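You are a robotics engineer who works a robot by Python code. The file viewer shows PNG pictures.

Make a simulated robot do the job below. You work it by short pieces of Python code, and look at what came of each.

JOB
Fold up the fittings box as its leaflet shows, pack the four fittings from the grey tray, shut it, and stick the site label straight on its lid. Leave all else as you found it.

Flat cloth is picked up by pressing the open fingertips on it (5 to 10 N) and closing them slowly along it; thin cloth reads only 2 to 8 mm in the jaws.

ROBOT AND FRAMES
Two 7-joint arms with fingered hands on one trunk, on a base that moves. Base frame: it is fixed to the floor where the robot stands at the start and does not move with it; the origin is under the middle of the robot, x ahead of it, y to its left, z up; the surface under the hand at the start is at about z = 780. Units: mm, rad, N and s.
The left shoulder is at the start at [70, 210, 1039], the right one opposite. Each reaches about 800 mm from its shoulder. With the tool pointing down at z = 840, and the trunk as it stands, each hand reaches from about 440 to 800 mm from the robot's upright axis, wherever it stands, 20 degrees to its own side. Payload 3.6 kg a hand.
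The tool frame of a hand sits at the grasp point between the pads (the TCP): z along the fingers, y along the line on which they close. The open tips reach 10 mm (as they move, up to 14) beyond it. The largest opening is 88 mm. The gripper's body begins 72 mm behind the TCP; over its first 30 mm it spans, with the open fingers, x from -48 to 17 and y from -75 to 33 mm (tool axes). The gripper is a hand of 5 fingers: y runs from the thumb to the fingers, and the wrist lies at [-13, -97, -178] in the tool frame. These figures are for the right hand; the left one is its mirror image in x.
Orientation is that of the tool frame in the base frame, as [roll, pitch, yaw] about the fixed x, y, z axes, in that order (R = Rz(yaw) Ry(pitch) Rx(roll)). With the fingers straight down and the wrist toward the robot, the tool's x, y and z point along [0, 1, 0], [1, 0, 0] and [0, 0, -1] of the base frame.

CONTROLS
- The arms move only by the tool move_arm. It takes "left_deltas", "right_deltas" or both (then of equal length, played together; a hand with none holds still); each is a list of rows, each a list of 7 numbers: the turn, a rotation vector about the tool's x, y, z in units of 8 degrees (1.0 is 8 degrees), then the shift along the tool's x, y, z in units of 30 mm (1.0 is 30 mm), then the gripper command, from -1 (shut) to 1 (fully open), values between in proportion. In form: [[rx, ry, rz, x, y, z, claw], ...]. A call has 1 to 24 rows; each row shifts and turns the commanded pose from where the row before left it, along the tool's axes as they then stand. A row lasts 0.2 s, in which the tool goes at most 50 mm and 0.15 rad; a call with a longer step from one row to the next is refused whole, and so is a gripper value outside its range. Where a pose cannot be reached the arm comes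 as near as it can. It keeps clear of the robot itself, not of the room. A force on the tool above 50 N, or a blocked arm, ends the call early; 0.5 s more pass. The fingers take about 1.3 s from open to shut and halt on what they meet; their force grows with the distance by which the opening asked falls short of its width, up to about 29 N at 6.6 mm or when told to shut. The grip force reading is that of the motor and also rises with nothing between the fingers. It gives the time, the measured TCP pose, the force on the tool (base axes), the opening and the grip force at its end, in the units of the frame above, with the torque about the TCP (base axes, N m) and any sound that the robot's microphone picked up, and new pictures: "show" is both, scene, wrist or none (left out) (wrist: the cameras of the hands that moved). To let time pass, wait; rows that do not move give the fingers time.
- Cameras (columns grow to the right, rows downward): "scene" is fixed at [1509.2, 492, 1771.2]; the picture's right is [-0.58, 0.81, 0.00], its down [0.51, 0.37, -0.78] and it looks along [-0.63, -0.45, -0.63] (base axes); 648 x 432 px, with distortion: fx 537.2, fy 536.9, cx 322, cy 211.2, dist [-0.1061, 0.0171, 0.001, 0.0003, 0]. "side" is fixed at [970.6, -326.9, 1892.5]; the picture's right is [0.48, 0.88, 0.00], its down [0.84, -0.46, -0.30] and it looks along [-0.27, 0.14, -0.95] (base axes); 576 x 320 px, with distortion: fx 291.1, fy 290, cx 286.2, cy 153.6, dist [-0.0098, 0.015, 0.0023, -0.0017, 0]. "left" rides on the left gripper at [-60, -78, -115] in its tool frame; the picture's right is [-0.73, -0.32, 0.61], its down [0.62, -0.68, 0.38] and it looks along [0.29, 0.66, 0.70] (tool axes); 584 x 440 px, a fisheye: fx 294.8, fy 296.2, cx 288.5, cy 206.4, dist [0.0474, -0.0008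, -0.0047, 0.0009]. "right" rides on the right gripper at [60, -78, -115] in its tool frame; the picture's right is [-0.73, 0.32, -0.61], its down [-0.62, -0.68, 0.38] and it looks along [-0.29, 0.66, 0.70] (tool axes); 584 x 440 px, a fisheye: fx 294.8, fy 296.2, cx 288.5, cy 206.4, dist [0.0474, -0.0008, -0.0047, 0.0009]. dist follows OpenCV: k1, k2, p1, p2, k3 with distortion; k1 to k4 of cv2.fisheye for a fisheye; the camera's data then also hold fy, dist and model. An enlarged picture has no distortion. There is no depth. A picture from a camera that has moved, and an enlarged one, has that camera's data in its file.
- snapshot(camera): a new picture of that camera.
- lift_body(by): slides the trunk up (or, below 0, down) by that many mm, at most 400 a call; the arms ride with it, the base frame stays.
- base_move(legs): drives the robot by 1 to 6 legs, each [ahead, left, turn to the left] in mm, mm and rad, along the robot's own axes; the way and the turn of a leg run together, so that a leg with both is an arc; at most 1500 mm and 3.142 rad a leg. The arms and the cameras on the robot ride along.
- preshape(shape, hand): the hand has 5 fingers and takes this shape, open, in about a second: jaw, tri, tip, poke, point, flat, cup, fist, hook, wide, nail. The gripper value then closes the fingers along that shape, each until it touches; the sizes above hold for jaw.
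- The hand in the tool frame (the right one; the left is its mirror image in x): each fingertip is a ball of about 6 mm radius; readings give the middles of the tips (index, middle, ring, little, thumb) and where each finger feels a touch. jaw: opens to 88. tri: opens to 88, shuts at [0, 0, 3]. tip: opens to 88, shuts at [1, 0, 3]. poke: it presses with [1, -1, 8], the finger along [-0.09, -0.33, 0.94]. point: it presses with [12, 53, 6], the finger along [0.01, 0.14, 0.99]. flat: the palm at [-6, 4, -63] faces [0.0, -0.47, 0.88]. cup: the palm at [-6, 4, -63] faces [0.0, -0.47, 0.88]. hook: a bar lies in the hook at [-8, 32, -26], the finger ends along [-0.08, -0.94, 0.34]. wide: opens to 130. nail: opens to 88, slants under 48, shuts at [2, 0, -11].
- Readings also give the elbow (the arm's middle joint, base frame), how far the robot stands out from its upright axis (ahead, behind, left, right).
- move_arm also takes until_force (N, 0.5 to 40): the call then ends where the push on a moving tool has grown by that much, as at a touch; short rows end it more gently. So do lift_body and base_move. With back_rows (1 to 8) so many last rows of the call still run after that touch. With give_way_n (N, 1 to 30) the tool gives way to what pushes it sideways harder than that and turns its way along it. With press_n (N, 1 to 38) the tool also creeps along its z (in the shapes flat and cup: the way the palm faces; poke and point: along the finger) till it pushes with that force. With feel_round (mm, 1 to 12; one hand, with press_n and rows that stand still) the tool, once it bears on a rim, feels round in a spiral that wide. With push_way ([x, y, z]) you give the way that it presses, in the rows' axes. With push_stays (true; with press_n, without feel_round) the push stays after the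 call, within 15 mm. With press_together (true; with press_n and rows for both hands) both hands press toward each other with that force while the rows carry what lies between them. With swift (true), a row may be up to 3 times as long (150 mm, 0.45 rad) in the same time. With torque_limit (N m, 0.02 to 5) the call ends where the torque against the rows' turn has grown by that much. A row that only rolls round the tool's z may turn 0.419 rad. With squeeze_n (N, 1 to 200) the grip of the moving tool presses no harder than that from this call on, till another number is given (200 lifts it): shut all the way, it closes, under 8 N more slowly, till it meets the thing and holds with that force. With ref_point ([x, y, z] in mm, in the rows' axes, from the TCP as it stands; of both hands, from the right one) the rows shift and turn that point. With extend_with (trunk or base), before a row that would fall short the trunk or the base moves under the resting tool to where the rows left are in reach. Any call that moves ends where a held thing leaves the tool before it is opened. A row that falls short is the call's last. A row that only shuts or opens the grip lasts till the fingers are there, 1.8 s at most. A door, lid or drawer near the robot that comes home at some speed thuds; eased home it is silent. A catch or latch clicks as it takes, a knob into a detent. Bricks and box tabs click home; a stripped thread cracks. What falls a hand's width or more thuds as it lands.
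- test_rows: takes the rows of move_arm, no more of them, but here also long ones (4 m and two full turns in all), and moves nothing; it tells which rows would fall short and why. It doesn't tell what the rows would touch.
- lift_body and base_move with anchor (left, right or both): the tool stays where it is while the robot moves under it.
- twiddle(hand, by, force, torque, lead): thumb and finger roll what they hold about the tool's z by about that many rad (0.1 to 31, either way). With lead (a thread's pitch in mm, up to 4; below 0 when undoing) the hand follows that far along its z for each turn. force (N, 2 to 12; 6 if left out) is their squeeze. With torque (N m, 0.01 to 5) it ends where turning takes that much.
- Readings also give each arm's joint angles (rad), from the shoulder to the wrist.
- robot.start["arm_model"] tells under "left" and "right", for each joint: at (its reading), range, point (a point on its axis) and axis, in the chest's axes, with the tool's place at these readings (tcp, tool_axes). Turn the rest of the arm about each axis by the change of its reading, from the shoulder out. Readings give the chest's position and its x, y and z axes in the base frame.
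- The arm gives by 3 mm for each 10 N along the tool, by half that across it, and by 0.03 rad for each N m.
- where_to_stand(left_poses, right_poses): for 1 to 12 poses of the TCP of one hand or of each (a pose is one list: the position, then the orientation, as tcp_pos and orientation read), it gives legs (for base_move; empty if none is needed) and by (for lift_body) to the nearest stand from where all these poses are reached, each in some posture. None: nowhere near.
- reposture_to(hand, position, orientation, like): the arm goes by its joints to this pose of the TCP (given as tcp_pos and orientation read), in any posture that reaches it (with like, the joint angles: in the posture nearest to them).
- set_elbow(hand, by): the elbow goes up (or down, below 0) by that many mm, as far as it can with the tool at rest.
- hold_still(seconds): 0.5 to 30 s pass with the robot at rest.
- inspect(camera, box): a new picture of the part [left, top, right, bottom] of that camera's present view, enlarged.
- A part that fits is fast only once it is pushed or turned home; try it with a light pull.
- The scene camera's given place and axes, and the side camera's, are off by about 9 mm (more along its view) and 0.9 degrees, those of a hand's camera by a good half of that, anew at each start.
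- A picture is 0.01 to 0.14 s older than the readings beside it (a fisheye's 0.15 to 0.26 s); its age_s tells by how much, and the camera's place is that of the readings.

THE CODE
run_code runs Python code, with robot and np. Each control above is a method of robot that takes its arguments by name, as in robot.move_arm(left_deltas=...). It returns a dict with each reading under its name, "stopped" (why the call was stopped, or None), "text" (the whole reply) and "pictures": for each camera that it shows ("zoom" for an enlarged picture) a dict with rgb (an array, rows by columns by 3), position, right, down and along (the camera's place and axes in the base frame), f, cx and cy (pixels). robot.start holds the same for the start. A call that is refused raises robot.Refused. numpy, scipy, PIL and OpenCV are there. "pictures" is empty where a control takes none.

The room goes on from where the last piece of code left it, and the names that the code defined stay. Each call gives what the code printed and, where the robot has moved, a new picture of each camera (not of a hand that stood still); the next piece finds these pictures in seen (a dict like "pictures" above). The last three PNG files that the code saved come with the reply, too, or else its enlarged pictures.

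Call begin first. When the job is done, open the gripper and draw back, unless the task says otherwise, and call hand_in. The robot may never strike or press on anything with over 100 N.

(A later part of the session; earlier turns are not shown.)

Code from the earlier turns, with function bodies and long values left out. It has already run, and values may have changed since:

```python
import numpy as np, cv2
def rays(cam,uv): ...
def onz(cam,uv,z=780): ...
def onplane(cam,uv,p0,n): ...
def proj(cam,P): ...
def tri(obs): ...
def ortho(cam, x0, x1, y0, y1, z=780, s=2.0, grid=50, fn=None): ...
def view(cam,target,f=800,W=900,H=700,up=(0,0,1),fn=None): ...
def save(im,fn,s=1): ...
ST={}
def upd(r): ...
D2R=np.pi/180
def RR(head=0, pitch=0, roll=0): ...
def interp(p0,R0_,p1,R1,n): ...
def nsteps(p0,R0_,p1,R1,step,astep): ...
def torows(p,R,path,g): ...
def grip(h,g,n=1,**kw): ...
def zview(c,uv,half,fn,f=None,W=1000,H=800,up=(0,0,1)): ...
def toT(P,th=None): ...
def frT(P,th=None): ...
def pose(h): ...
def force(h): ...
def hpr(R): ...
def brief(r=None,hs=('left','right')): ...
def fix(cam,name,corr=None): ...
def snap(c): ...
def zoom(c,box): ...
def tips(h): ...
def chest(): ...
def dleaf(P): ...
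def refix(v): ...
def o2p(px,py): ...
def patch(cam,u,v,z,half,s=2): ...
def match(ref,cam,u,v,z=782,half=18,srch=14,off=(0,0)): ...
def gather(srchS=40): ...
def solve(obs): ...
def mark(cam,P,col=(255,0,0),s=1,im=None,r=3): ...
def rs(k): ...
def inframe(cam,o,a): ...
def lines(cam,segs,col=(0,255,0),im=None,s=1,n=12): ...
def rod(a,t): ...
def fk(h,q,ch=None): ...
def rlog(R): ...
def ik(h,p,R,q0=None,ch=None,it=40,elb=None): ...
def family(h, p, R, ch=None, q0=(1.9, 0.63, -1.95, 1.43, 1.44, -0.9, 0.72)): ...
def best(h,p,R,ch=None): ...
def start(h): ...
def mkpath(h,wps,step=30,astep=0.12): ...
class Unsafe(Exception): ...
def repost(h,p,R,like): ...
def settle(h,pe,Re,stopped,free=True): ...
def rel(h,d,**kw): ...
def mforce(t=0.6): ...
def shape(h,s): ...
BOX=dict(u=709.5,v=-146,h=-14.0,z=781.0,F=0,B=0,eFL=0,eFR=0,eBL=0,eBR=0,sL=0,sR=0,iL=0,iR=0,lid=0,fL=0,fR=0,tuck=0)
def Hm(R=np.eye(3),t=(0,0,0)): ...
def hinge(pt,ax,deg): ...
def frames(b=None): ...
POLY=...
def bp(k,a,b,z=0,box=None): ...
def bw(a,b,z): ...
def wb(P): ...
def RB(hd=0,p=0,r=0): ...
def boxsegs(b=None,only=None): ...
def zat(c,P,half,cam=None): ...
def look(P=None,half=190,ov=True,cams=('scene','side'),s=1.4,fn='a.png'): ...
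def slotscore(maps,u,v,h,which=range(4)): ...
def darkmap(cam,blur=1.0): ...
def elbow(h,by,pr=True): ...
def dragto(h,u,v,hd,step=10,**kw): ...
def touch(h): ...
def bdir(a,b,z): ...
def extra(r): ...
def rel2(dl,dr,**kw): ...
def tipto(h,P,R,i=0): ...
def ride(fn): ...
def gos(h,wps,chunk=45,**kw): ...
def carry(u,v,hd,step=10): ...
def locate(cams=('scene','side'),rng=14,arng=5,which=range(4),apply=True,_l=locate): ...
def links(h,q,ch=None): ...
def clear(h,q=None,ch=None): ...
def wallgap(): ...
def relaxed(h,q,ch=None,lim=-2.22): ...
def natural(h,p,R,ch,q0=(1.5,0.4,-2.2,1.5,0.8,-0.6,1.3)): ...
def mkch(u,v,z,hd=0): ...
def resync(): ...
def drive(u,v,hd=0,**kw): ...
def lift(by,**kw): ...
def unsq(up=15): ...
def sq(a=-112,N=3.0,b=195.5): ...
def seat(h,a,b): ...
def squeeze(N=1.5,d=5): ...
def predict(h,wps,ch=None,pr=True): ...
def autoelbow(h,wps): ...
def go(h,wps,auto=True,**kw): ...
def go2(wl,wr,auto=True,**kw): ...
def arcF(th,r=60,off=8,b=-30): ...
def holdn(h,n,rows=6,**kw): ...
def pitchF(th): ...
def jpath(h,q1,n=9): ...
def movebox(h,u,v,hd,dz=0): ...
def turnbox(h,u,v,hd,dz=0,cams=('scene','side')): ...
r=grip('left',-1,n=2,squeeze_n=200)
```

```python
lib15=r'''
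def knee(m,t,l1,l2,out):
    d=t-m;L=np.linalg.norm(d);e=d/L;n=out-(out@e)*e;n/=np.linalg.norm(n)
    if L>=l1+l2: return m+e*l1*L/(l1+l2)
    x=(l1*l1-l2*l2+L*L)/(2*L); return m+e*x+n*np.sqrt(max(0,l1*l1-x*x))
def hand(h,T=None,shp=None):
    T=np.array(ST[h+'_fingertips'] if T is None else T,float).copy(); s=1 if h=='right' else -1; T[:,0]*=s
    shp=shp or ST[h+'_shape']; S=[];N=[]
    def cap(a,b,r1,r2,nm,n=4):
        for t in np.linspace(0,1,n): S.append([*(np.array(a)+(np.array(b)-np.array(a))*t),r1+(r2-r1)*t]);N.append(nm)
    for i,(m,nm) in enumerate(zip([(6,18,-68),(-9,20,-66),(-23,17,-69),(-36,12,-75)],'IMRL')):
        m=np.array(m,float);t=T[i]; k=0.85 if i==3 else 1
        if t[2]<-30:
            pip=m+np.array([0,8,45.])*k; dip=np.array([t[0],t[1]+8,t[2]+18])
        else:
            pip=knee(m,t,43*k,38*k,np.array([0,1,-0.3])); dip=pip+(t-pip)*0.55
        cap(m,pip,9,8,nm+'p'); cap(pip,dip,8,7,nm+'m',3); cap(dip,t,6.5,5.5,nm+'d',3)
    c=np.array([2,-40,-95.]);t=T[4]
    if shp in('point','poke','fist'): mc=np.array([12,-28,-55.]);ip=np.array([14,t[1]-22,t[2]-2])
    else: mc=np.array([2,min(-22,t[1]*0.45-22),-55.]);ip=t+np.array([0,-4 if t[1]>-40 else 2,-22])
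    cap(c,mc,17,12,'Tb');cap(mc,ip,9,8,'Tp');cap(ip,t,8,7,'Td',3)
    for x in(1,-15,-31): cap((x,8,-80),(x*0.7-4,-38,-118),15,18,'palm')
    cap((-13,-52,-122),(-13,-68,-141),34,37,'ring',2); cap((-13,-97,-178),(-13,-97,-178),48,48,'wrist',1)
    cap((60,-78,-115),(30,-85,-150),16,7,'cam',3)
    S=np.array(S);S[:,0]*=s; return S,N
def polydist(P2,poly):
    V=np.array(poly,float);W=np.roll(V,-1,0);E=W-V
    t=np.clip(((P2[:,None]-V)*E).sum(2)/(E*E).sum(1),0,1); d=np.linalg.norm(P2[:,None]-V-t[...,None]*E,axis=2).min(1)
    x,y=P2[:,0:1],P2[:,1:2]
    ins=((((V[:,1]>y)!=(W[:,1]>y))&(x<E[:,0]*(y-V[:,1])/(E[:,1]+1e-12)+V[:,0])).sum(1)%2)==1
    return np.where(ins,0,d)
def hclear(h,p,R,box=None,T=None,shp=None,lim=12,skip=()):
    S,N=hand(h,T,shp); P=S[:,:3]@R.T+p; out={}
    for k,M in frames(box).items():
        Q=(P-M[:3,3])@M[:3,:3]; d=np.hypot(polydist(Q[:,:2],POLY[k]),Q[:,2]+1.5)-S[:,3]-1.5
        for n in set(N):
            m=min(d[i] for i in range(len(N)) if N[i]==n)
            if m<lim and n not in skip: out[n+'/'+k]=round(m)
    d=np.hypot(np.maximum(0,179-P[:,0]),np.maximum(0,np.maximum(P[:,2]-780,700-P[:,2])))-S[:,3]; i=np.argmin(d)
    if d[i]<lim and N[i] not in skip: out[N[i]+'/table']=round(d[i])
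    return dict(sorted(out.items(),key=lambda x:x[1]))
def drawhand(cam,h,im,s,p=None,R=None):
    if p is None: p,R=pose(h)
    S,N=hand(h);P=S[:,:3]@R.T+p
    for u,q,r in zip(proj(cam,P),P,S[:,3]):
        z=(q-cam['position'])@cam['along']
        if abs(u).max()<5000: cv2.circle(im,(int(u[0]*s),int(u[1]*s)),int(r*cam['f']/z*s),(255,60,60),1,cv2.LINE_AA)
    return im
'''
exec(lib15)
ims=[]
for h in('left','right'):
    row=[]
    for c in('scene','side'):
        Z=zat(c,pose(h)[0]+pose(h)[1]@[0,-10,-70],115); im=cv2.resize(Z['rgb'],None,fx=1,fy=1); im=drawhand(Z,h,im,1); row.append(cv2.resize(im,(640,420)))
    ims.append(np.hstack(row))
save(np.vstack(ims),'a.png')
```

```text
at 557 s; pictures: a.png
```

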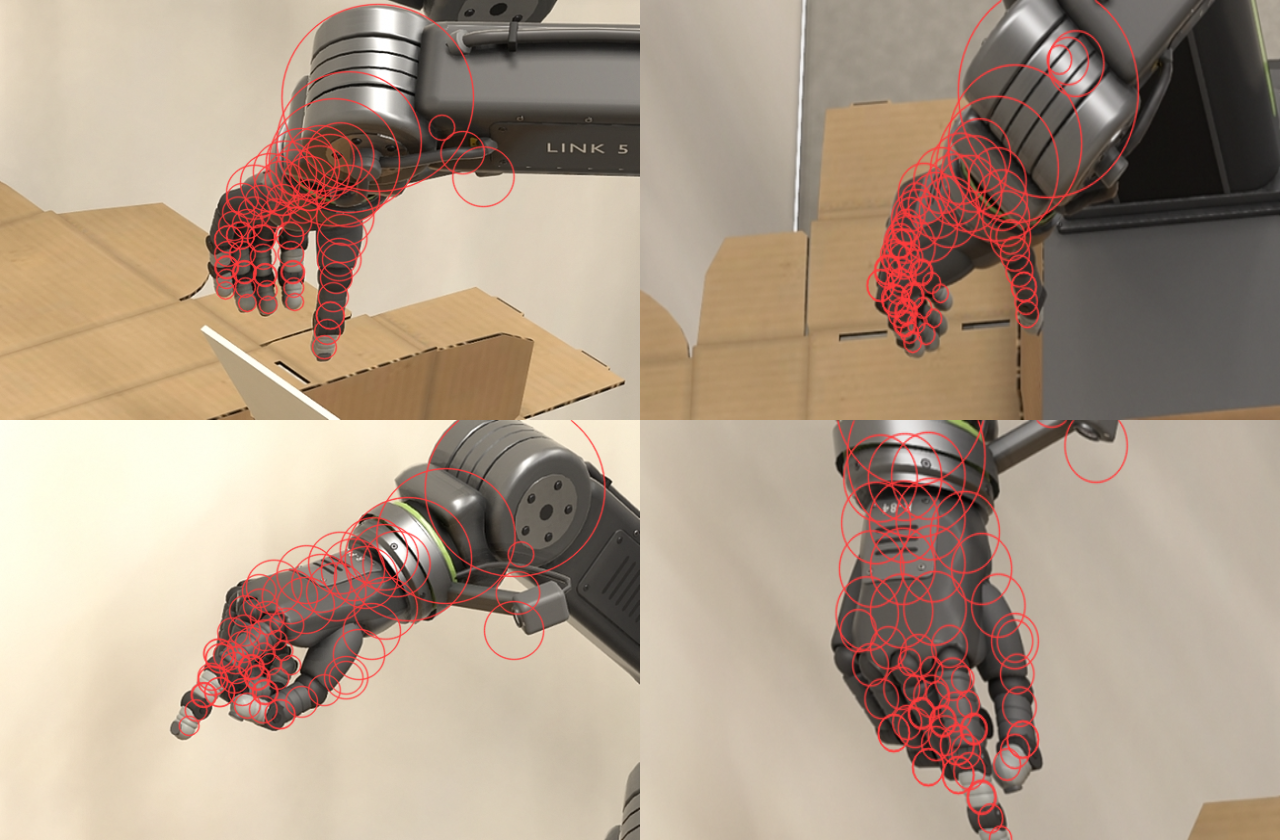

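```python
lib15=lib15.replace("cap((60,-78,-115),(30,-85,-150),16,7,'cam',3)","cap((64,-86,-124),(20,-75,-140),20,7,'cam',4)"); exec(lib15)
BOX['F']=84
go('left',[(bw(-60,-20,150),RB(20,-10,0))],quiet=True); shape('left','point')
def arcB(th,r=64,off=9,b=-65):
    t=th*D2R; return bw(79+r*np.cos(t)+off*np.sin(t),b,r*np.sin(t)-off*np.cos(t))
for hd,pt,a in((20,-15,-5),(10,-10,0),(30,-10,0),(30,-20,-10)):
    H=tipto('left',bw(a,-20,5),RB(hd,pt,0)); print(hd,pt,a,[hclear('left',*H,box={**BOX,'B':th},skip=('Id',)) for th in(0,122)],best('left',*H)[1])
def RBk(th): return RB(103,75-max(0,th-30)*0.25,0)
for th in(0,20,45,70,95,122):
    P=tipto('right',arcB(th),RBk(th)); q,e=ik('right',*P,it=100); print(th,hclear('right',*P,box={**BOX,'B':th},lim=8),np.round(q,2).tolist(),round(e,3),clear('right',q))
```

```text
20 -15 -5 [{'Tb/F': 7, 'Tp/F': 10}, {'wrist/tuck': -2, 'Tb/F': 7, 'Tp/F': 10}] 116
10 -10 0 [{'Tb/F': 1, 'Tp/F': 5}, {'Tb/F': 1, 'Tp/F': 5}] 109
30 -10 0 [{'Tb/F': 8, 'Ld/F': 12}, {'Tb/F': 8, 'wrist/tuck': 9, 'Ld/F': 12}] 109
30 -20 -10 [{'Lm/F': 10, 'Ld/F': 11}, {'wrist/tuck': -19, 'ring/tuck': 5, 'ring/lid': 6, 'Lm/F': 10, 'wrist/lid': 10, 'Ld/F': 11, 'cam/lid': 11, 'cam/fR': 11}] 123
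0 {'Im/B': -9, 'Ip/B': -9, 'Im/lid': -8, 'Ip/lid': -8, 'Id/B': -4, 'Ip/fR': -1, 'Id/lid': 1, 'Im/fR': 2, 'Ip/eBR': 3} [0.06, 0.37, -0.45, 0.98, 0.4, 1.03, 0.05] 0.0 {'leaf': 428, 'wall': 95, 'table': 121}
20 {'Im/B': -5, 'Ip/B': -5, 'Im/lid': -5, 'Ip/lid': -5, 'Id/B': -2, 'Id/lid': 1, 'Im/fR': 3, 'Ip/fR': 3, 'Ip/eBR': 6} [0.01, 0.4, -0.42, 1.14, 0.41, 0.93, 0.02] 0.0 {'leaf': 425, 'wall': 84, 'table': 121}
45 {'Im/lid': -1, 'Ip/lid': -1, 'Id/B': 0, 'Im/B': 0, 'Ip/B': 0, 'Id/lid': 2, 'Im/fR': 5, 'Ip/fR': 5} [-0.09, 0.42, -0.35, 1.39, 0.44, 0.72, -0.05] 0.0 {'leaf': 414, 'wall': 75, 'table': 126}
70 {'Id/B': 0, 'Im/B': 2, 'Id/lid': 3, 'Im/lid': 3, 'Ip/B': 4, 'Ip/lid': 4, 'cam/iR': 6} [-0.18, 0.39, -0.27, 1.62, 0.44, 0.44, -0.11] 0.0 {'leaf': 396, 'wall': 82, 'table': 133}
95 {'cam/iR': -11, 'Id/B': 0, 'Td/B': 3, 'Tp/B': 4, 'Im/B': 5, 'Id/lid': 6, 'Im/lid': 6, 'Tp/eBR': 7, 'Td/eBR': 8} [-0.23, 0.29, -0.2, 1.77, 0.37, 0.19, -0.14] 0.0 {'leaf': 373, 'wall': 108, 'table': 140}
122 {'Tp/B': -7, 'Td/B': -7, 'Tp/eBR': -5, 'Tb/eBR': -5, 'Td/eBR': -2, 'Id/B': 0, 'cam/iR': 5, 'Im/B': 8, 'Id/lid': 8} [-0.25, 0.18, -0.18, 1.86, 0.24, -0.03, -0.12] 0.0 {'leaf': 347, 'wall': 140, 'table': 146}
at 560 s; pictures: scene, left, side
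```

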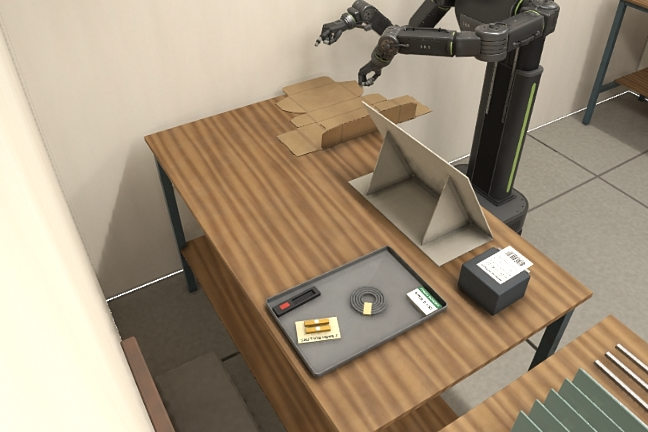

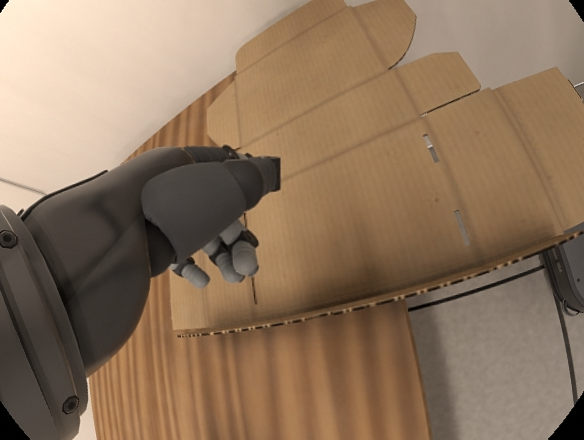

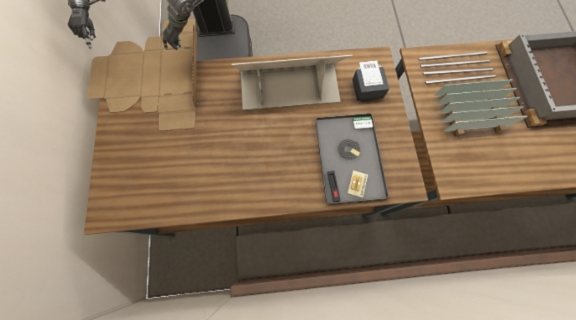

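```python
print(ST['left_fingertips']); grip('left',1,n=3); print(ST['left_fingertips'])
def hmin(h,p,R,box,skip=(),S_N=None,panels=None):
    S,N=S_N or hand(h); m=np.array([n not in skip for n in N]); P=S[m,:3]@R.T+p; r=S[m,3]; best=1e9
    for k,M in frames(box).items():
        if panels and k not in panels: continue
        Q=(P-M[:3,3])@M[:3,:3]; best=min(best,(np.hypot(polydist(Q[:,:2],POLY[k]),Q[:,2]+1.5)-r-1.5).min())
    d=np.hypot(np.maximum(0,179-P[:,0]),np.maximum(0,np.maximum(P[:,2]-780,700-P[:,2])))-r
    return min(best,d.min())
SN=hand('right')
for th,opts in((0,[(95,80,0)]),(15,[(97,72,0),(100,65,0),(100,60,-15),(100,60,15)]),(30,[(100,62,0),(105,52,0),(105,52,15),(105,52,-15)]),(45,[(105,50,0),(110,40,0),(110,40,15),(110,40,-15)]),(60,[(105,40,0),(110,32,0),(105,32,10),(105,32,-10)]),(80,[(105,30,0),(110,30,0),(100,30,0)]),(100,[(105,28,0),(110,28,0),(105,28,-15),(105,28,15)]),(122,[(105,28,0),(115,28,0),(105,28,-20),(105,28,20),(105,10,0)])):
    for o in opts:
        P=tipto('right',arcB(th,58,9,-68),RB(*o)); print(th,o,hclear('right',*P,box={**BOX,'B':th},lim=10,skip=('Id','Im')))
```

```text
[[-12.1, 56.2, -1.6], [8.5, -5.1, -43.7], [21.2, -7.4, -49.0], [31.4, -7.8, -52.3], [-15.5, 28.2, -22.2]]
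[[-10.6, 53.7, 0.1], [8.3, -6.7, -48.2], [21.3, -7.6, -51.7], [30.8, -9.6, -56.1], [-15.1, 25.5, -22.1]]
0 (95, 80, 0) {'Ip/B': -6, 'Ip/lid': 3, 'Ip/eBR': 3, 'Ip/fR': 7}
15 (97, 72, 0) {'Ip/B': -9, 'Ip/lid': -1, 'Ip/eBR': 0, 'Ip/fR': 4}
15 (100, 65, 0) {'Ip/B': -7, 'Ip/eBR': -4, 'Ip/lid': -3, 'Ip/fR': -2, 'palm/eBR': 7, 'Mp/fR': 8, 'palm/fR': 10}
15 (100, 60, -15) {'Ip/eBR': -9, 'palm/eBR': -8, 'Ip/B': -6, 'Mp/eBR': -3, 'palm/fR': 1, 'Rp/fR': 1, 'Lp/fR': 3, 'Mp/B': 4, 'Mp/fR': 4, 'Ip/lid': 6, 'Mp/lid': 7, 'Rp/eBR': 8, 'Ip/fR': 9}
15 (100, 60, 15) {'Ip/lid': -7, 'Ip/fR': -6, 'Ip/B': -5, 'Ip/eBR': 4, 'palm/fR': 5, 'Mp/fR': 10}
30 (100, 62, 0) {'Ip/B': -9, 'Ip/lid': -6, 'Ip/eBR': -2, 'Ip/fR': -2, 'palm/eBR': 8}
30 (105, 52, 0) {'Ip/lid': -9, 'Ip/fR': -9, 'Ip/B': -5, 'palm/fR': -1, 'Ip/eBR': 0, 'Mp/fR': 5, 'palm/eBR': 9, 'Td/B': 10}
30 (105, 52, 15) {'Ip/lid': -9, 'Ip/B': -1, 'Ip/fR': -1, 'palm/fR': 9}
30 (105, 52, -15) {'palm/eBR': -11, 'Ip/eBR': -10, 'Ip/B': -4, 'Mp/fR': -4, 'palm/fR': -2, 'Ip/lid': -1, 'Rp/fR': 1, 'Ip/fR': 1, 'Mp/eBR': 3, 'Mp/B': 4, 'Lp/fR': 6, 'Mp/lid': 7, 'Td/B': 8}
45 (105, 50, 0) {'Ip/lid': -9, 'Ip/B': -5, 'Ip/fR': -5, 'Ip/eBR': 4, 'palm/fR': 5, 'Td/B': 9}
45 (110, 40, 0) {'Ip/lid': -9, 'Ip/fR': -5, 'palm/fR': -3, 'Ip/B': 0, 'Td/B': 7, 'Mp/fR': 8}
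45 (110, 40, 15) {'Ip/lid': -5, 'Ip/B': 5, 'Ip/fR': 6}
45 (110, 40, -15) {'palm/fR': -10, 'Ip/fR': -7, 'Mp/fR': -5, 'Ip/lid': -3, 'Ip/B': -1, 'Ip/eBR': 1, 'Rp/fR': 3, 'Td/B': 4, 'Mp/lid': 4, 'palm/eBR': 5, 'Mp/B': 9, 'Lp/fR': 10}
60 (105, 40, 0) {'Ip/lid': -7, 'Ip/fR': -1, 'Ip/B': 1, 'palm/fR': 4, 'Td/B': 6, 'Ip/eBR': 10}
60 (110, 32, 0) {'Ip/lid': -8, 'Ip/fR': -1, 'palm/fR': 3, 'Ip/B': 4, 'Td/B': 6, 'Td/lid': 9}
60 (105, 32, 10) {'Ip/lid': -4, 'Ip/fR': 4, 'Td/B': 6, 'Ip/B': 6, 'palm/fR': 9, 'Td/lid': 10}
60 (105, 32, -10) {'palm/fR': -15, 'Ip/fR': -9, 'Ip/lid': -6, 'Td/B': 0, 'Mp/fR': 0, 'Ip/B': 1, 'Tb/eBR': 5, 'Mp/lid': 6, 'Td/eBR': 7, 'Ip/eBR': 8, 'Tp/B': 9, 'Td/lid': 9, 'Tp/eBR': 9}
80 (105, 30, 0) {'Ip/lid': 1, 'Td/B': 5, 'Ip/B': 8, 'Ip/fR': 8}
80 (110, 30, 0) {'Ip/lid': 3, 'Td/B': 8, 'Ip/B': 9}
80 (100, 30, 0) {'Ip/lid': -1, 'Td/B': 2, 'Ip/fR': 5, 'Tp/B': 7, 'Ip/B': 7, 'Tp/eBR': 7, 'Td/eBR': 7, 'Td/lid': 8, 'palm/fR': 8}
100 (105, 28, 0) {'Td/B': 7, 'Tp/B': 10, 'Tp/eBR': 10, 'Td/eBR': 10}
100 (110, 28, 0) {'Td/B': 9}
100 (105, 28, -15) {'Td/B': 1, 'Ip/lid': 2, 'Tp/B': 4, 'Tp/eBR': 4, 'Td/eBR': 4, 'Tb/eBR': 7, 'Ip/fR': 7, 'Ip/B': 8, 'Td/lid': 9}
100 (105, 28, 15) {}
122 (105, 28, 0) {'Tp/B': 7, 'Td/B': 7, 'Tp/eBR': 7, 'Td/eBR': 7}
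122 (115, 28, 0) {}
122 (105, 28, -20) {'Tp/B': 0, 'Td/B': 0, 'Tp/eBR': 0, 'Td/eBR': 0, 'Tb/eBR': 4, 'Td/lid': 9}
122 (105, 28, 20) {}
122 (105, 10, 0) {}
at 561 s; pictures: scene, side
```

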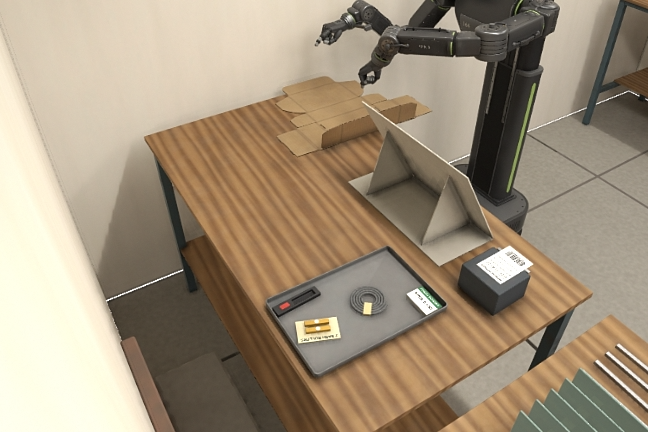

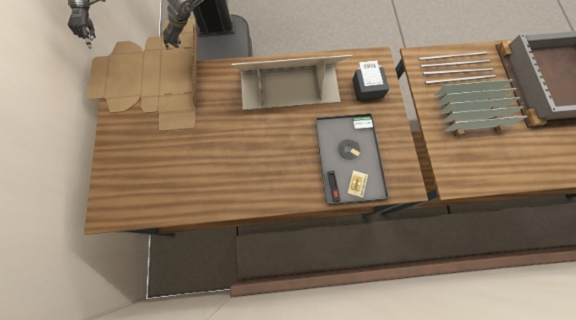

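```python
go('left',[tipto('left',bw(0,-20,110),RB(30,-10,0)),tipto('left',bw(0,-20,18),RB(30,-10,0))],quiet=True)
locate(cams=('side','left'),rng=4,arng=1)
rel('left',(0,0,-20),step=3,until_force=2,quiet=True); holdn('left',20); print(touch('left'))
KB=np.array([(0,98,78,12),(20,102,65,16),(45,110,45,18),(70,110,32,15),(100,108,28,12),(130,108,28,12)],float)
def RBk(th): return RB(*[np.interp(th,KB[:,0],KB[:,i]) for i in(1,2,3)])
def sweep(h,wps,boxes=None,lim=10,skip=(),step=30):
    q=np.array(ST[h+'_joint angles']); p,R=start(h)
    for i,w in enumerate(wps):
        w=(p if w[0] is None else np.array(w[0],float),R if w[1] is None else w[1]); worst={}; em=0; cl={}
        for pp,RR_ in interp(p,R,*w,nsteps(p,R,*w,step,0.15)):
            q,e=ik(h,pp,RR_,q); em=max(em,e)
            for k,v in clear(h,q).items(): cl[k]=min(cl.get(k,1e9),v)
            if not boxes or boxes[i] is None:
                for k,v in hclear(h,pp,RR_,lim=lim,skip=skip).items(): worst[k]=min(v,worst.get(k,99))
        if boxes and boxes[i] is not None: worst=hclear(h,*w,box={**BOX,**boxes[i]},lim=lim,skip=skip)
        print(i,np.round(q,2).tolist(),'e%.3f'%em,list(cl.values()),worst); p,R=w
W0=[tipto('right',bw(170,-240,110),RB(95,35,0)),tipto('right',bw(150,-235,-10),RB(95,65,5)),tipto('right',bw(140,-225,-45),RBk(0)),tipto('right',bw(138,-68,-35),RBk(0))]
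ths=[0,20,45,70,100,122]
sweep('right',W0+[tipto('right',arcB(t,58,10,-68),RBk(t)) for t in ths],[None]*4+[{'B':t} for t in ths],lim=6,skip=('Id',))
```

```text
box [ 224.7 -310.   -89.2] score 1.30 [('side', [0.1, -1.0, -0.2]), ('left', [0.1, 0.9, 1.4])]
STOPPED: stopped in row 7 (left hand): the force on the tool changed by as much as was asked; the commanded pose now lies on the row's line, as far along as the tool got
left [ 186.8 -260.7  798.1] hpr [-60.1 -10.2   0.1] F [0.3 0.3 0.2] w 0.0 gf 0.1 elb [  -3.   25. 1088.]
   err [-0.2  0.1  7.6] ang 0.3
left [ 188.3 -259.6  795.3] hpr [-60.3  -8.1  -0.2] F [-3.   4.7 20.9] w 0.0 gf 0.1 elb [  -6.   26. 1084.]
{'I': [3.2, -18.5, 1.8]}
0 [-0.95, 0.29, 0.28, 2.51, 0.51, -0.31, -0.1] e0.058 [529, 48, 238] {}
1 [-0.62, 0.43, -0.2, 1.65, 0.4, 0.83, -0.07] e0.000 [504, 64, 303] {}
2 [-0.27, 0.41, -0.39, 1.09, 0.27, 1.3, 0.14] e0.001 [488, 68, 267] {}
3 [0.22, 0.29, -0.46, 0.62, 0.23, 1.27, 0.27] e0.000 [424, 84, 110] {}
4 [0.12, 0.35, -0.43, 0.88, 0.25, 1.12, 0.25] e0.000 [419, 99, 110] {'Im/B': -6, 'Ip/B': -6, 'Im/lid': -5, 'Ip/lid': -5, 'Im/fR': 2, 'Ip/fR': 2, 'Ip/eBR': 5}
5 [0.0, 0.58, -0.47, 1.29, 0.28, 0.73, 0.39] e0.000 [420, 40, 114] {'Im/lid': -6, 'Ip/lid': -6, 'Im/B': -4, 'Ip/B': -3, 'Ip/fR': 2, 'Im/fR': 5}
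6 [0.07, 0.93, -0.64, 1.64, 0.33, 0.3, 0.69] e0.000 [420, -30, 111] {'Im/lid': -1, 'Ip/lid': -1, 'Im/B': 0}
7 [0.14, 1.04, -0.68, 1.9, 0.39, -0.12, 0.75] e0.000 [408, -48, 121] {'Im/B': 4, 'Im/lid': 4}
8 [0.12, 0.94, -0.6, 2.03, 0.32, -0.42, 0.75] e0.000 [382, -41, 141] {}
9 [0.13, 0.86, -0.62, 2.03, 0.27, -0.47, 0.74] e0.000 [361, -19, 146] {}
at 566 s; pictures: scene, left, side
```

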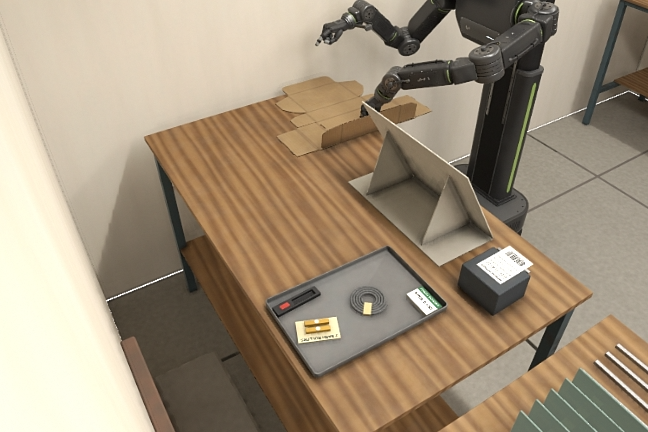

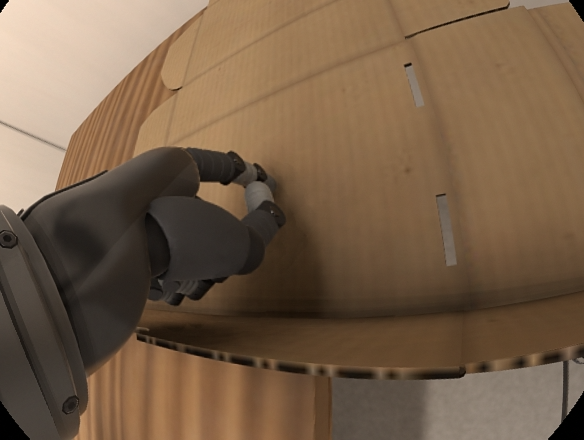

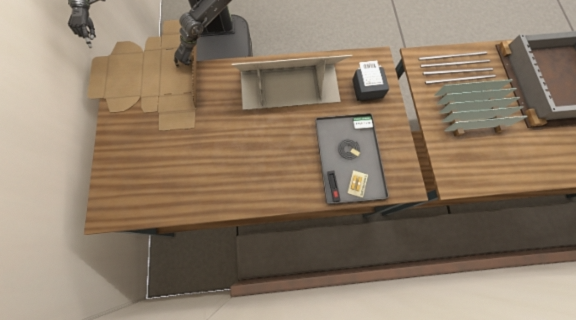

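```python
rel('left',(0,0,14),quiet=True)
go('right',[([190,-520,930],RR(0,35,0))],quiet=True,auto=False)
drive(-400,-130,anchor='both'); lift(-40,anchor='both'); print(ST['left_joint angles'],ST['right_joint angles'])
W0=[tipto('right',bw(160,-150,90),RB(92,45,0)),tipto('right',bw(150,-228,35),RB(92,58,3)),tipto('right',bw(145,-228,-20),RB(94,70,8)),tipto('right',bw(140,-215,-40),RBk(0)),tipto('right',bw(138,-68,-33),RBk(0))]
sweep('right',W0+[tipto('right',arcB(t,58,10,-68),RBk(t)) for t in ths],[None]*5+[{'B':t} for t in ths],lim=6,skip=('Id',))
```

```text
base T [-397.4 -130.1] hd 0.2 None {'leaf': 189, 'wall': 440, 'table': 114} {'leaf': 481, 'wall': 133, 'table': 208} 150
chest [-394.9 -132.6 1109.4] None {'leaf': 189, 'wall': 441, 'table': 116} {'leaf': 480, 'wall': 125, 'table': 209} 144
[1.391, -0.136, -1.686, 0.761, 1.588, -0.916, -0.175] [0.211, 0.613, 0.22, 1.92, 0.618, -0.934, 0.044]
0 [-0.54, 0.46, 0.39, 2.19, 0.78, -0.32, -0.19] e0.000 [475, 131, 204] {}
1 [-0.83, 0.7, 0.1, 1.97, 0.82, 0.55, -0.17] e0.000 [483, 107, 260] {}
2 [-0.49, 0.73, -0.24, 1.48, 0.6, 1.02, 0.08] e0.000 [494, 101, 290] {}
3 [-0.21, 0.66, -0.41, 1.09, 0.45, 1.31, 0.28] e0.000 [482, 117, 257] {}
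4 [0.35, 0.48, -0.55, 0.5, 0.33, 1.33, 0.47] e0.000 [423, 134, 110] {}
5 [0.24, 0.56, -0.51, 0.78, 0.37, 1.18, 0.43] e0.000 [419, 138, 110] {'Im/B': -6, 'Ip/B': -6, 'Im/lid': -5, 'Ip/lid': -5, 'Im/fR': 2, 'Ip/fR': 2, 'Ip/eBR': 5}
6 [0.13, 0.81, -0.55, 1.15, 0.39, 0.86, 0.58] e0.001 [419, 102, 114] {'Im/lid': -6, 'Ip/lid': -6, 'Im/B': -4, 'Ip/B': -3, 'Ip/fR': 2, 'Im/fR': 5}
7 [0.25, 1.14, -0.77, 1.44, 0.3, 0.55, 0.96] e0.000 [420, 51, 111] {'Im/lid': -1, 'Ip/lid': -1, 'Im/B': 0}
8 [0.48, 1.32, -0.99, 1.71, 0.19, 0.21, 1.22] e0.000 [408, 35, 121] {'Im/B': 4, 'Im/lid': 4}
9 [0.61, 1.34, -1.11, 1.88, 0.18, -0.06, 1.27] e0.000 [382, 34, 141] {}
10 [0.57, 1.3, -1.07, 1.92, 0.15, -0.13, 1.26] e0.000 [361, 38, 146] {}
at 572 s; pictures: scene, right, left, side
```

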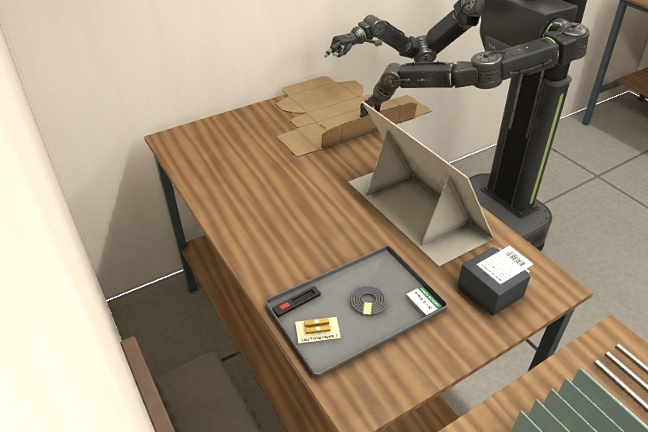

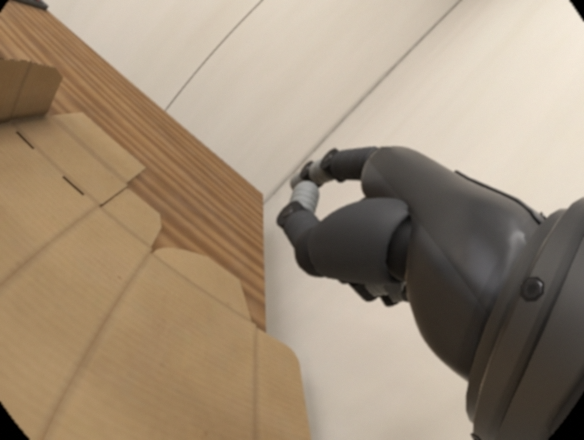

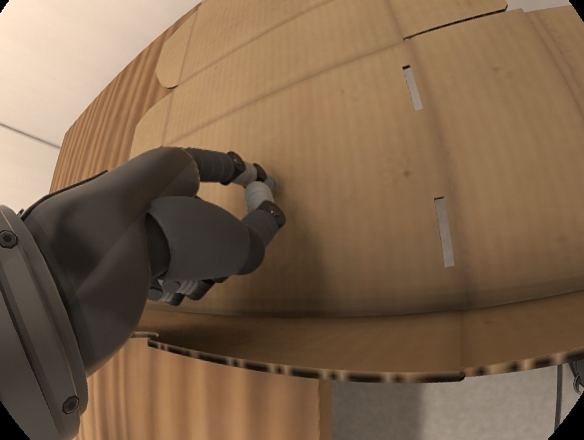

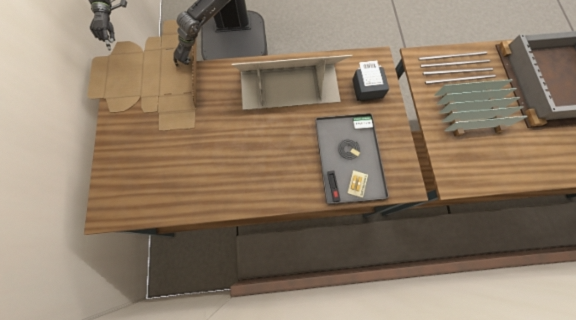

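```python
rel('left',(0,0,-22),step=3,until_force=2,quiet=True); holdn('left',20); print(touch('left'))
for w in W0:
    go('right',[w],quiet=True,auto=False,step=20); print(np.round(ST['right_joint angles'],2).tolist(),wallgap(),force('right'))
elbow('right',-40)
for th in(0,10,20,32,45):
    go('right',[tipto('right',arcB(th,58,10,-68),RBk(th))],step=6,astep=0.06,quiet=True,auto=False); t=touch('right'); f=mforce(0.6); print(th,f['right'],f['left'],t,wallgap())
BOX['B']=50; look(P=bw(80,-20,60),half=220)
```

```text
STOPPED: stopped in row 3 (left hand): the force on the tool changed by as much as was asked; the commanded pose now lies on the row's line, as far along as the tool got
left [ 186.4 -260.3  797.8] hpr [-60.1 -10.2   0.1] F [0.5 1.1 1.1] w 0.0 gf 0.0 elb [ -37.   12. 1051.]
   err [ 0.4 -0.1 20.9] ang 0.3
left [ 188.4 -261.9  795. ] hpr [-60.3  -8.2  -0.2] F [-3.9  4.2 19.8] w 80.6 gf 0.0 elb [ -35.    9. 1043.]
{'I': [5.6, -18.4, 0.2]}
[-0.53, 0.47, 0.38, 2.18, 0.76, -0.32, -0.18] 176 [ 0.   0.2 -0.2]
[-0.81, 0.68, 0.11, 1.96, 0.79, 0.52, -0.15] 135 [-0.3  0.3 -0.6]
[-0.49, 0.7, -0.22, 1.47, 0.57, 1.0, 0.11] 136 [ 0.4  0.6 -0.3]
[-0.2, 0.65, -0.38, 1.07, 0.41, 1.31, 0.31] 141 [ 0.5 -0.2  0.3]
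[0.37, 0.46, -0.52, 0.45, 0.28, 1.35, 0.49] 148 [0.1 0.4 0.8]
   right elbow -> [-207. -462.  854.] {'leaf': 425, 'wall': 135, 'table': 111}
0 [ 0.2 -0.1  0.1] [-3.2  4.2 19.8] {} 148
10 [ 0.2  0.7 -3.5] [-2.2  3.5 19.4] {'I': [144.0, -78.5, 3.9]} 131
20 [ 0.7  0.9 -4.9] [-2.4  3.2 19.1] {'I': [143.2, -78.2, 18.1]} 116
32 [ 1.  -0.6 -5.5] [-2.5  3.2 19.9] {'I': [138.7, -78.7, 30.9]} 91
45 [-0.7 -2.1 -5.2] [-0.7  1.8 19.6] {'I': [131.8, -76.8, 40.9]} 66
at 595 s; pictures: scene, right, left, side, a.png
```

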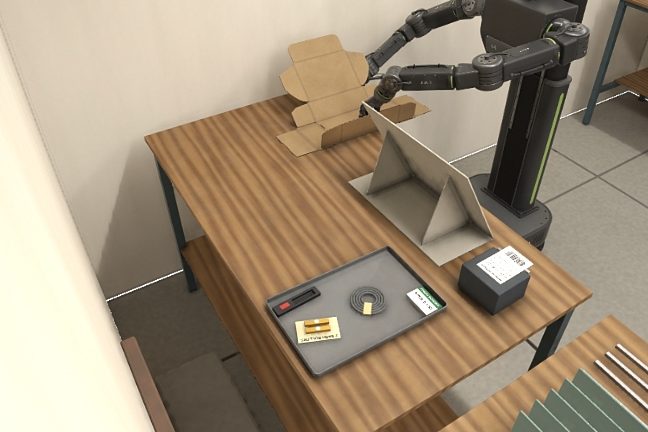

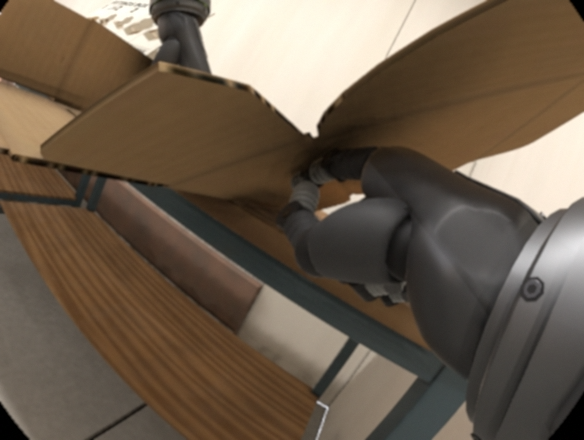

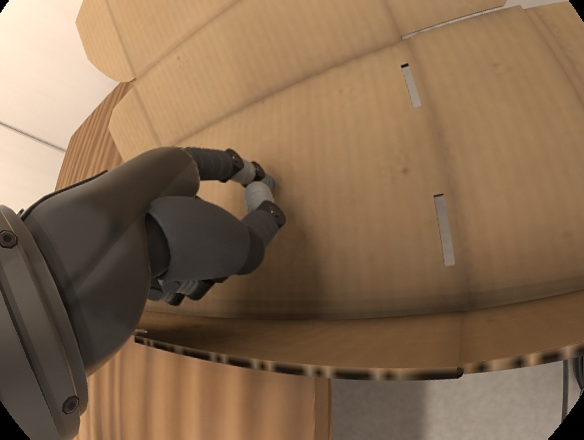

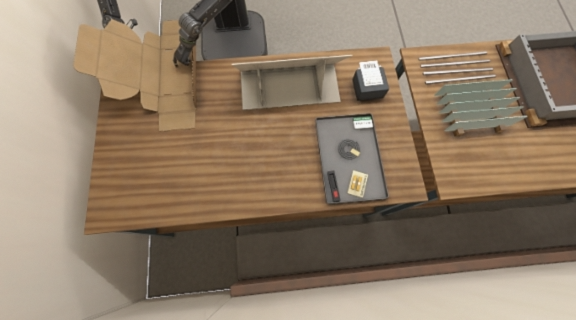

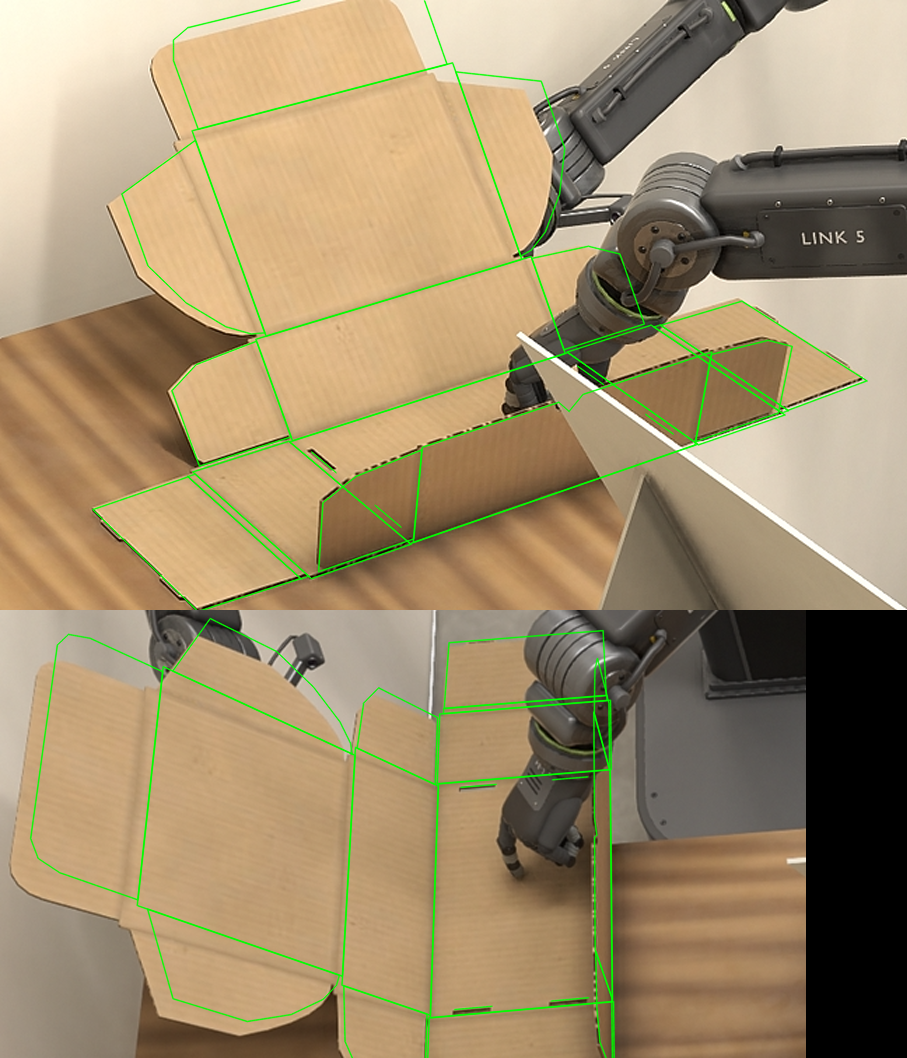

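```python
elbow('right',-60); print(ST['right_joint angles'],wallgap())
for th in(58,70,82,94,105):
    go('right',[tipto('right',arcB(th,58,9,-68),RBk(th))],step=6,astep=0.06,quiet=True,auto=False); t=touch('right'); f=mforce(0.6); print(th,f['right'],f['left'],t,wallgap(),np.round(ST['right_joint angles'],2).tolist())
    if wallgap()<45: elbow('right',-60)
BOX['B']=105; look(P=bw(40,-20,110),half=220)
```

```text
right elbow -> [-304. -563.  896.] {'leaf': 423, 'wall': 85, 'table': 113}
[-0.019, 0.813, -0.099, 1.445, -0.7, 0.627, 1.655] 93
58 [ 1.6 -4.  -3.3] [-1.1  2.8 20. ] {'I': [116.3, -65.9, 46.6]} 79 [-0.03, 0.98, -0.21, 1.6, -0.75, 0.43, 1.86]
70 [ 1.2 -4.  -3.1] [-1.2  2.2 20.6] {'I': [106.5, -65.2, 50.3]} 50 [0.06, 1.18, -0.42, 1.72, -0.81, 0.26, 2.08]
82 [-1.1 -4.1 -2.2] [-0.7  3.  19.8] {'I': [93.1, -64.6, 55.7]} 42 [0.19, 1.26, -0.61, 1.79, -0.87, 0.14, 2.22]
   right elbow -> [-308. -602.  945.] {'leaf': 400, 'wall': 55, 'table': 145}
94 [ 1.6 -4.1  1.1] [-0.6  2.1 19.9] {'I': [83.2, -63.0, 57.4]} 59 [-0.02, 1.07, -0.24, 1.86, -1.71, 0.34, 2.9]
105 [-0.7 -3.4 -0.5] [ 0.1  1.9 19.8] {'I': [71.0, -67.0, 56.7]} 72 [-0.04, 0.98, -0.17, 1.9, -1.9, 0.45, 3.03]
at 607 s; pictures: scene, right, left, side, a.png
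```

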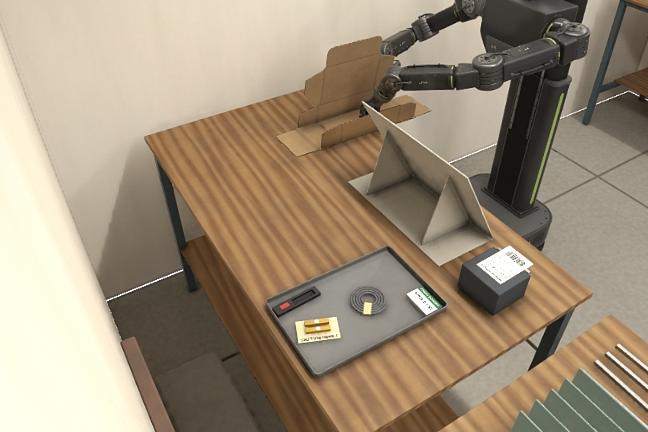

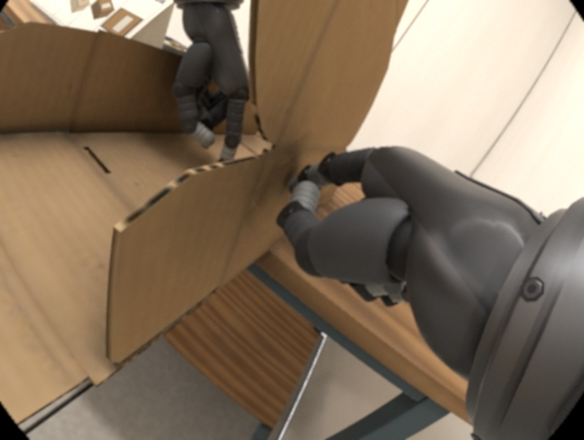

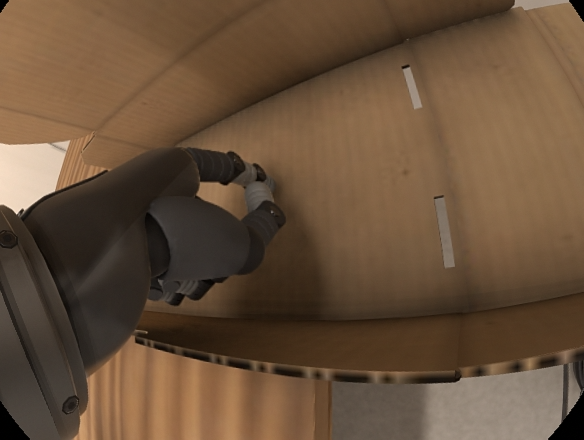

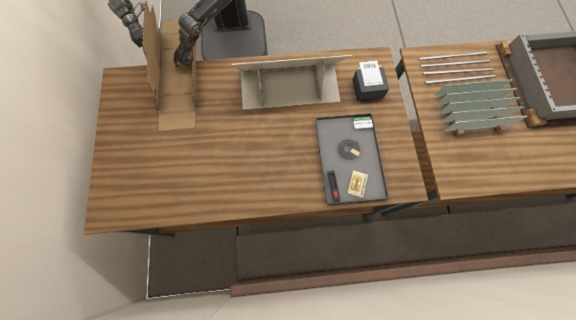

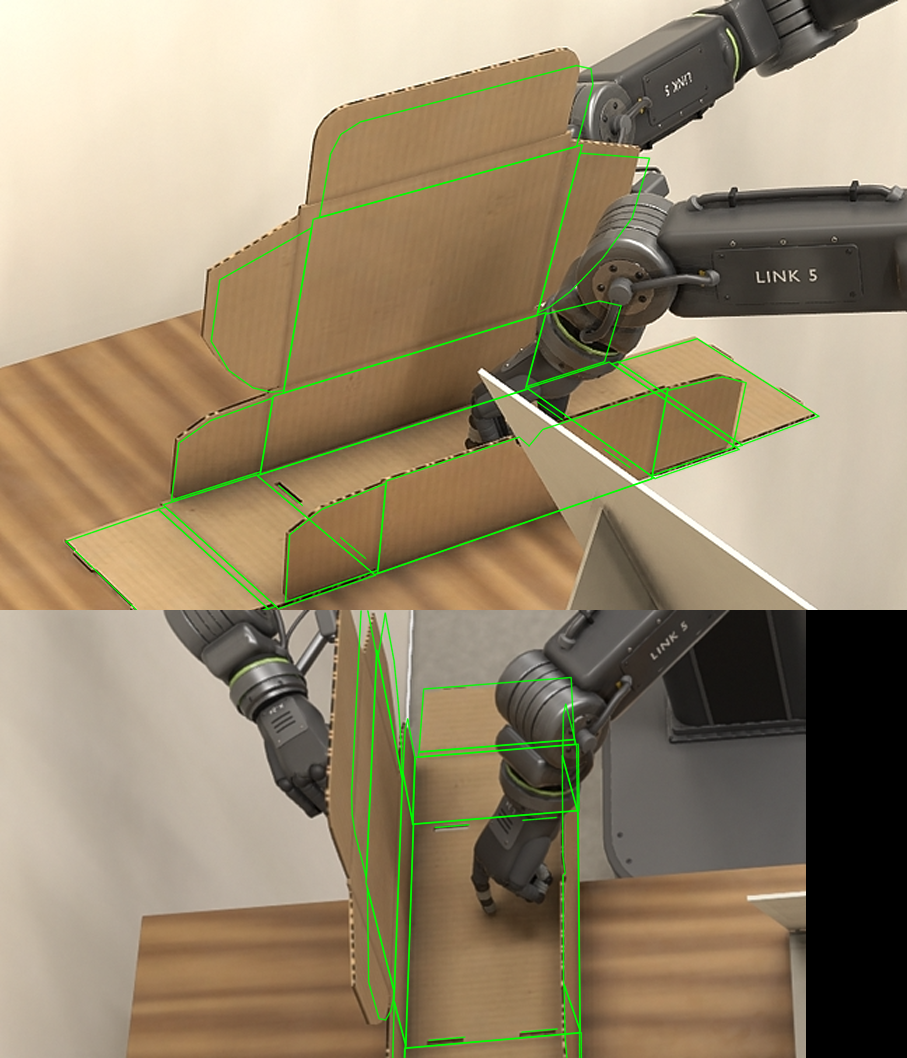

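```python
for th in(115,126,112,100,92,84,72):
    go('right',[tipto('right',arcB(th,58,9,-68),RBk(th))],step=6,astep=0.06,quiet=True,auto=False); t=touch('right'); f=mforce(0.6); print(th,f['right'],f['left'],t,wallgap(),np.round(ST['right_joint angles'],2).tolist())
    if th==126:
        BOX['B']=122; look(P=bw(40,-20,110),half=220,fn='b.png',s=1.0)
BOX['B']=90; look(P=bw(40,-20,110),half=220)
```

```text
115 [-0.2 -3.1  0.2] [ 0.   1.9 19.7] {'I': [60.4, -62.0, 59.2]} 88 [-0.04, 0.89, -0.12, 1.91, -1.96, 0.53, 3.02]
126 [ 1.  -2.2  2.4] [-0.1  2.1 19.6] {'I': [47.3, -63.3, 53.3]} 110 [-0.05, 0.79, -0.08, 1.92, -2.02, 0.6, 2.99]
112 [-0.2 -1.3  0.5] [-0.3  2.  19.6] {'I': [62.6, -67.2, 55.2]} 122 [-0.06, 0.74, 0.02, 1.91, -1.96, 0.68, 2.88]
100 [ 0.6 -1.2  0.1] [ 0.3  1.5 18.7] {'I': [71.7, -62.8, 60.2]} 118 [-0.06, 0.75, 0.03, 1.9, -1.93, 0.68, 2.87]
92 [-0.3 -0.6  0.1] [-0.8  2.  19.6] {'I': [76.9, -65.2, 59.5]} 116 [-0.06, 0.76, 0.04, 1.85, -1.82, 0.67, 2.77]
84 [-0.2 -0.3  0.1] [-0.1  2.  19.6] {'I': [87.8, -65.2, 54.7]} 118 [-0.06, 0.76, 0.06, 1.8, -1.71, 0.67, 2.65]
72 [-0.  -0.1  0.3] [ 0.3  0.5 18.9] {} 116 [-0.06, 0.74, 0.09, 1.74, -1.57, 0.7, 2.48]
at 619 s; pictures: scene, right, left, side, b.png, a.png
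```

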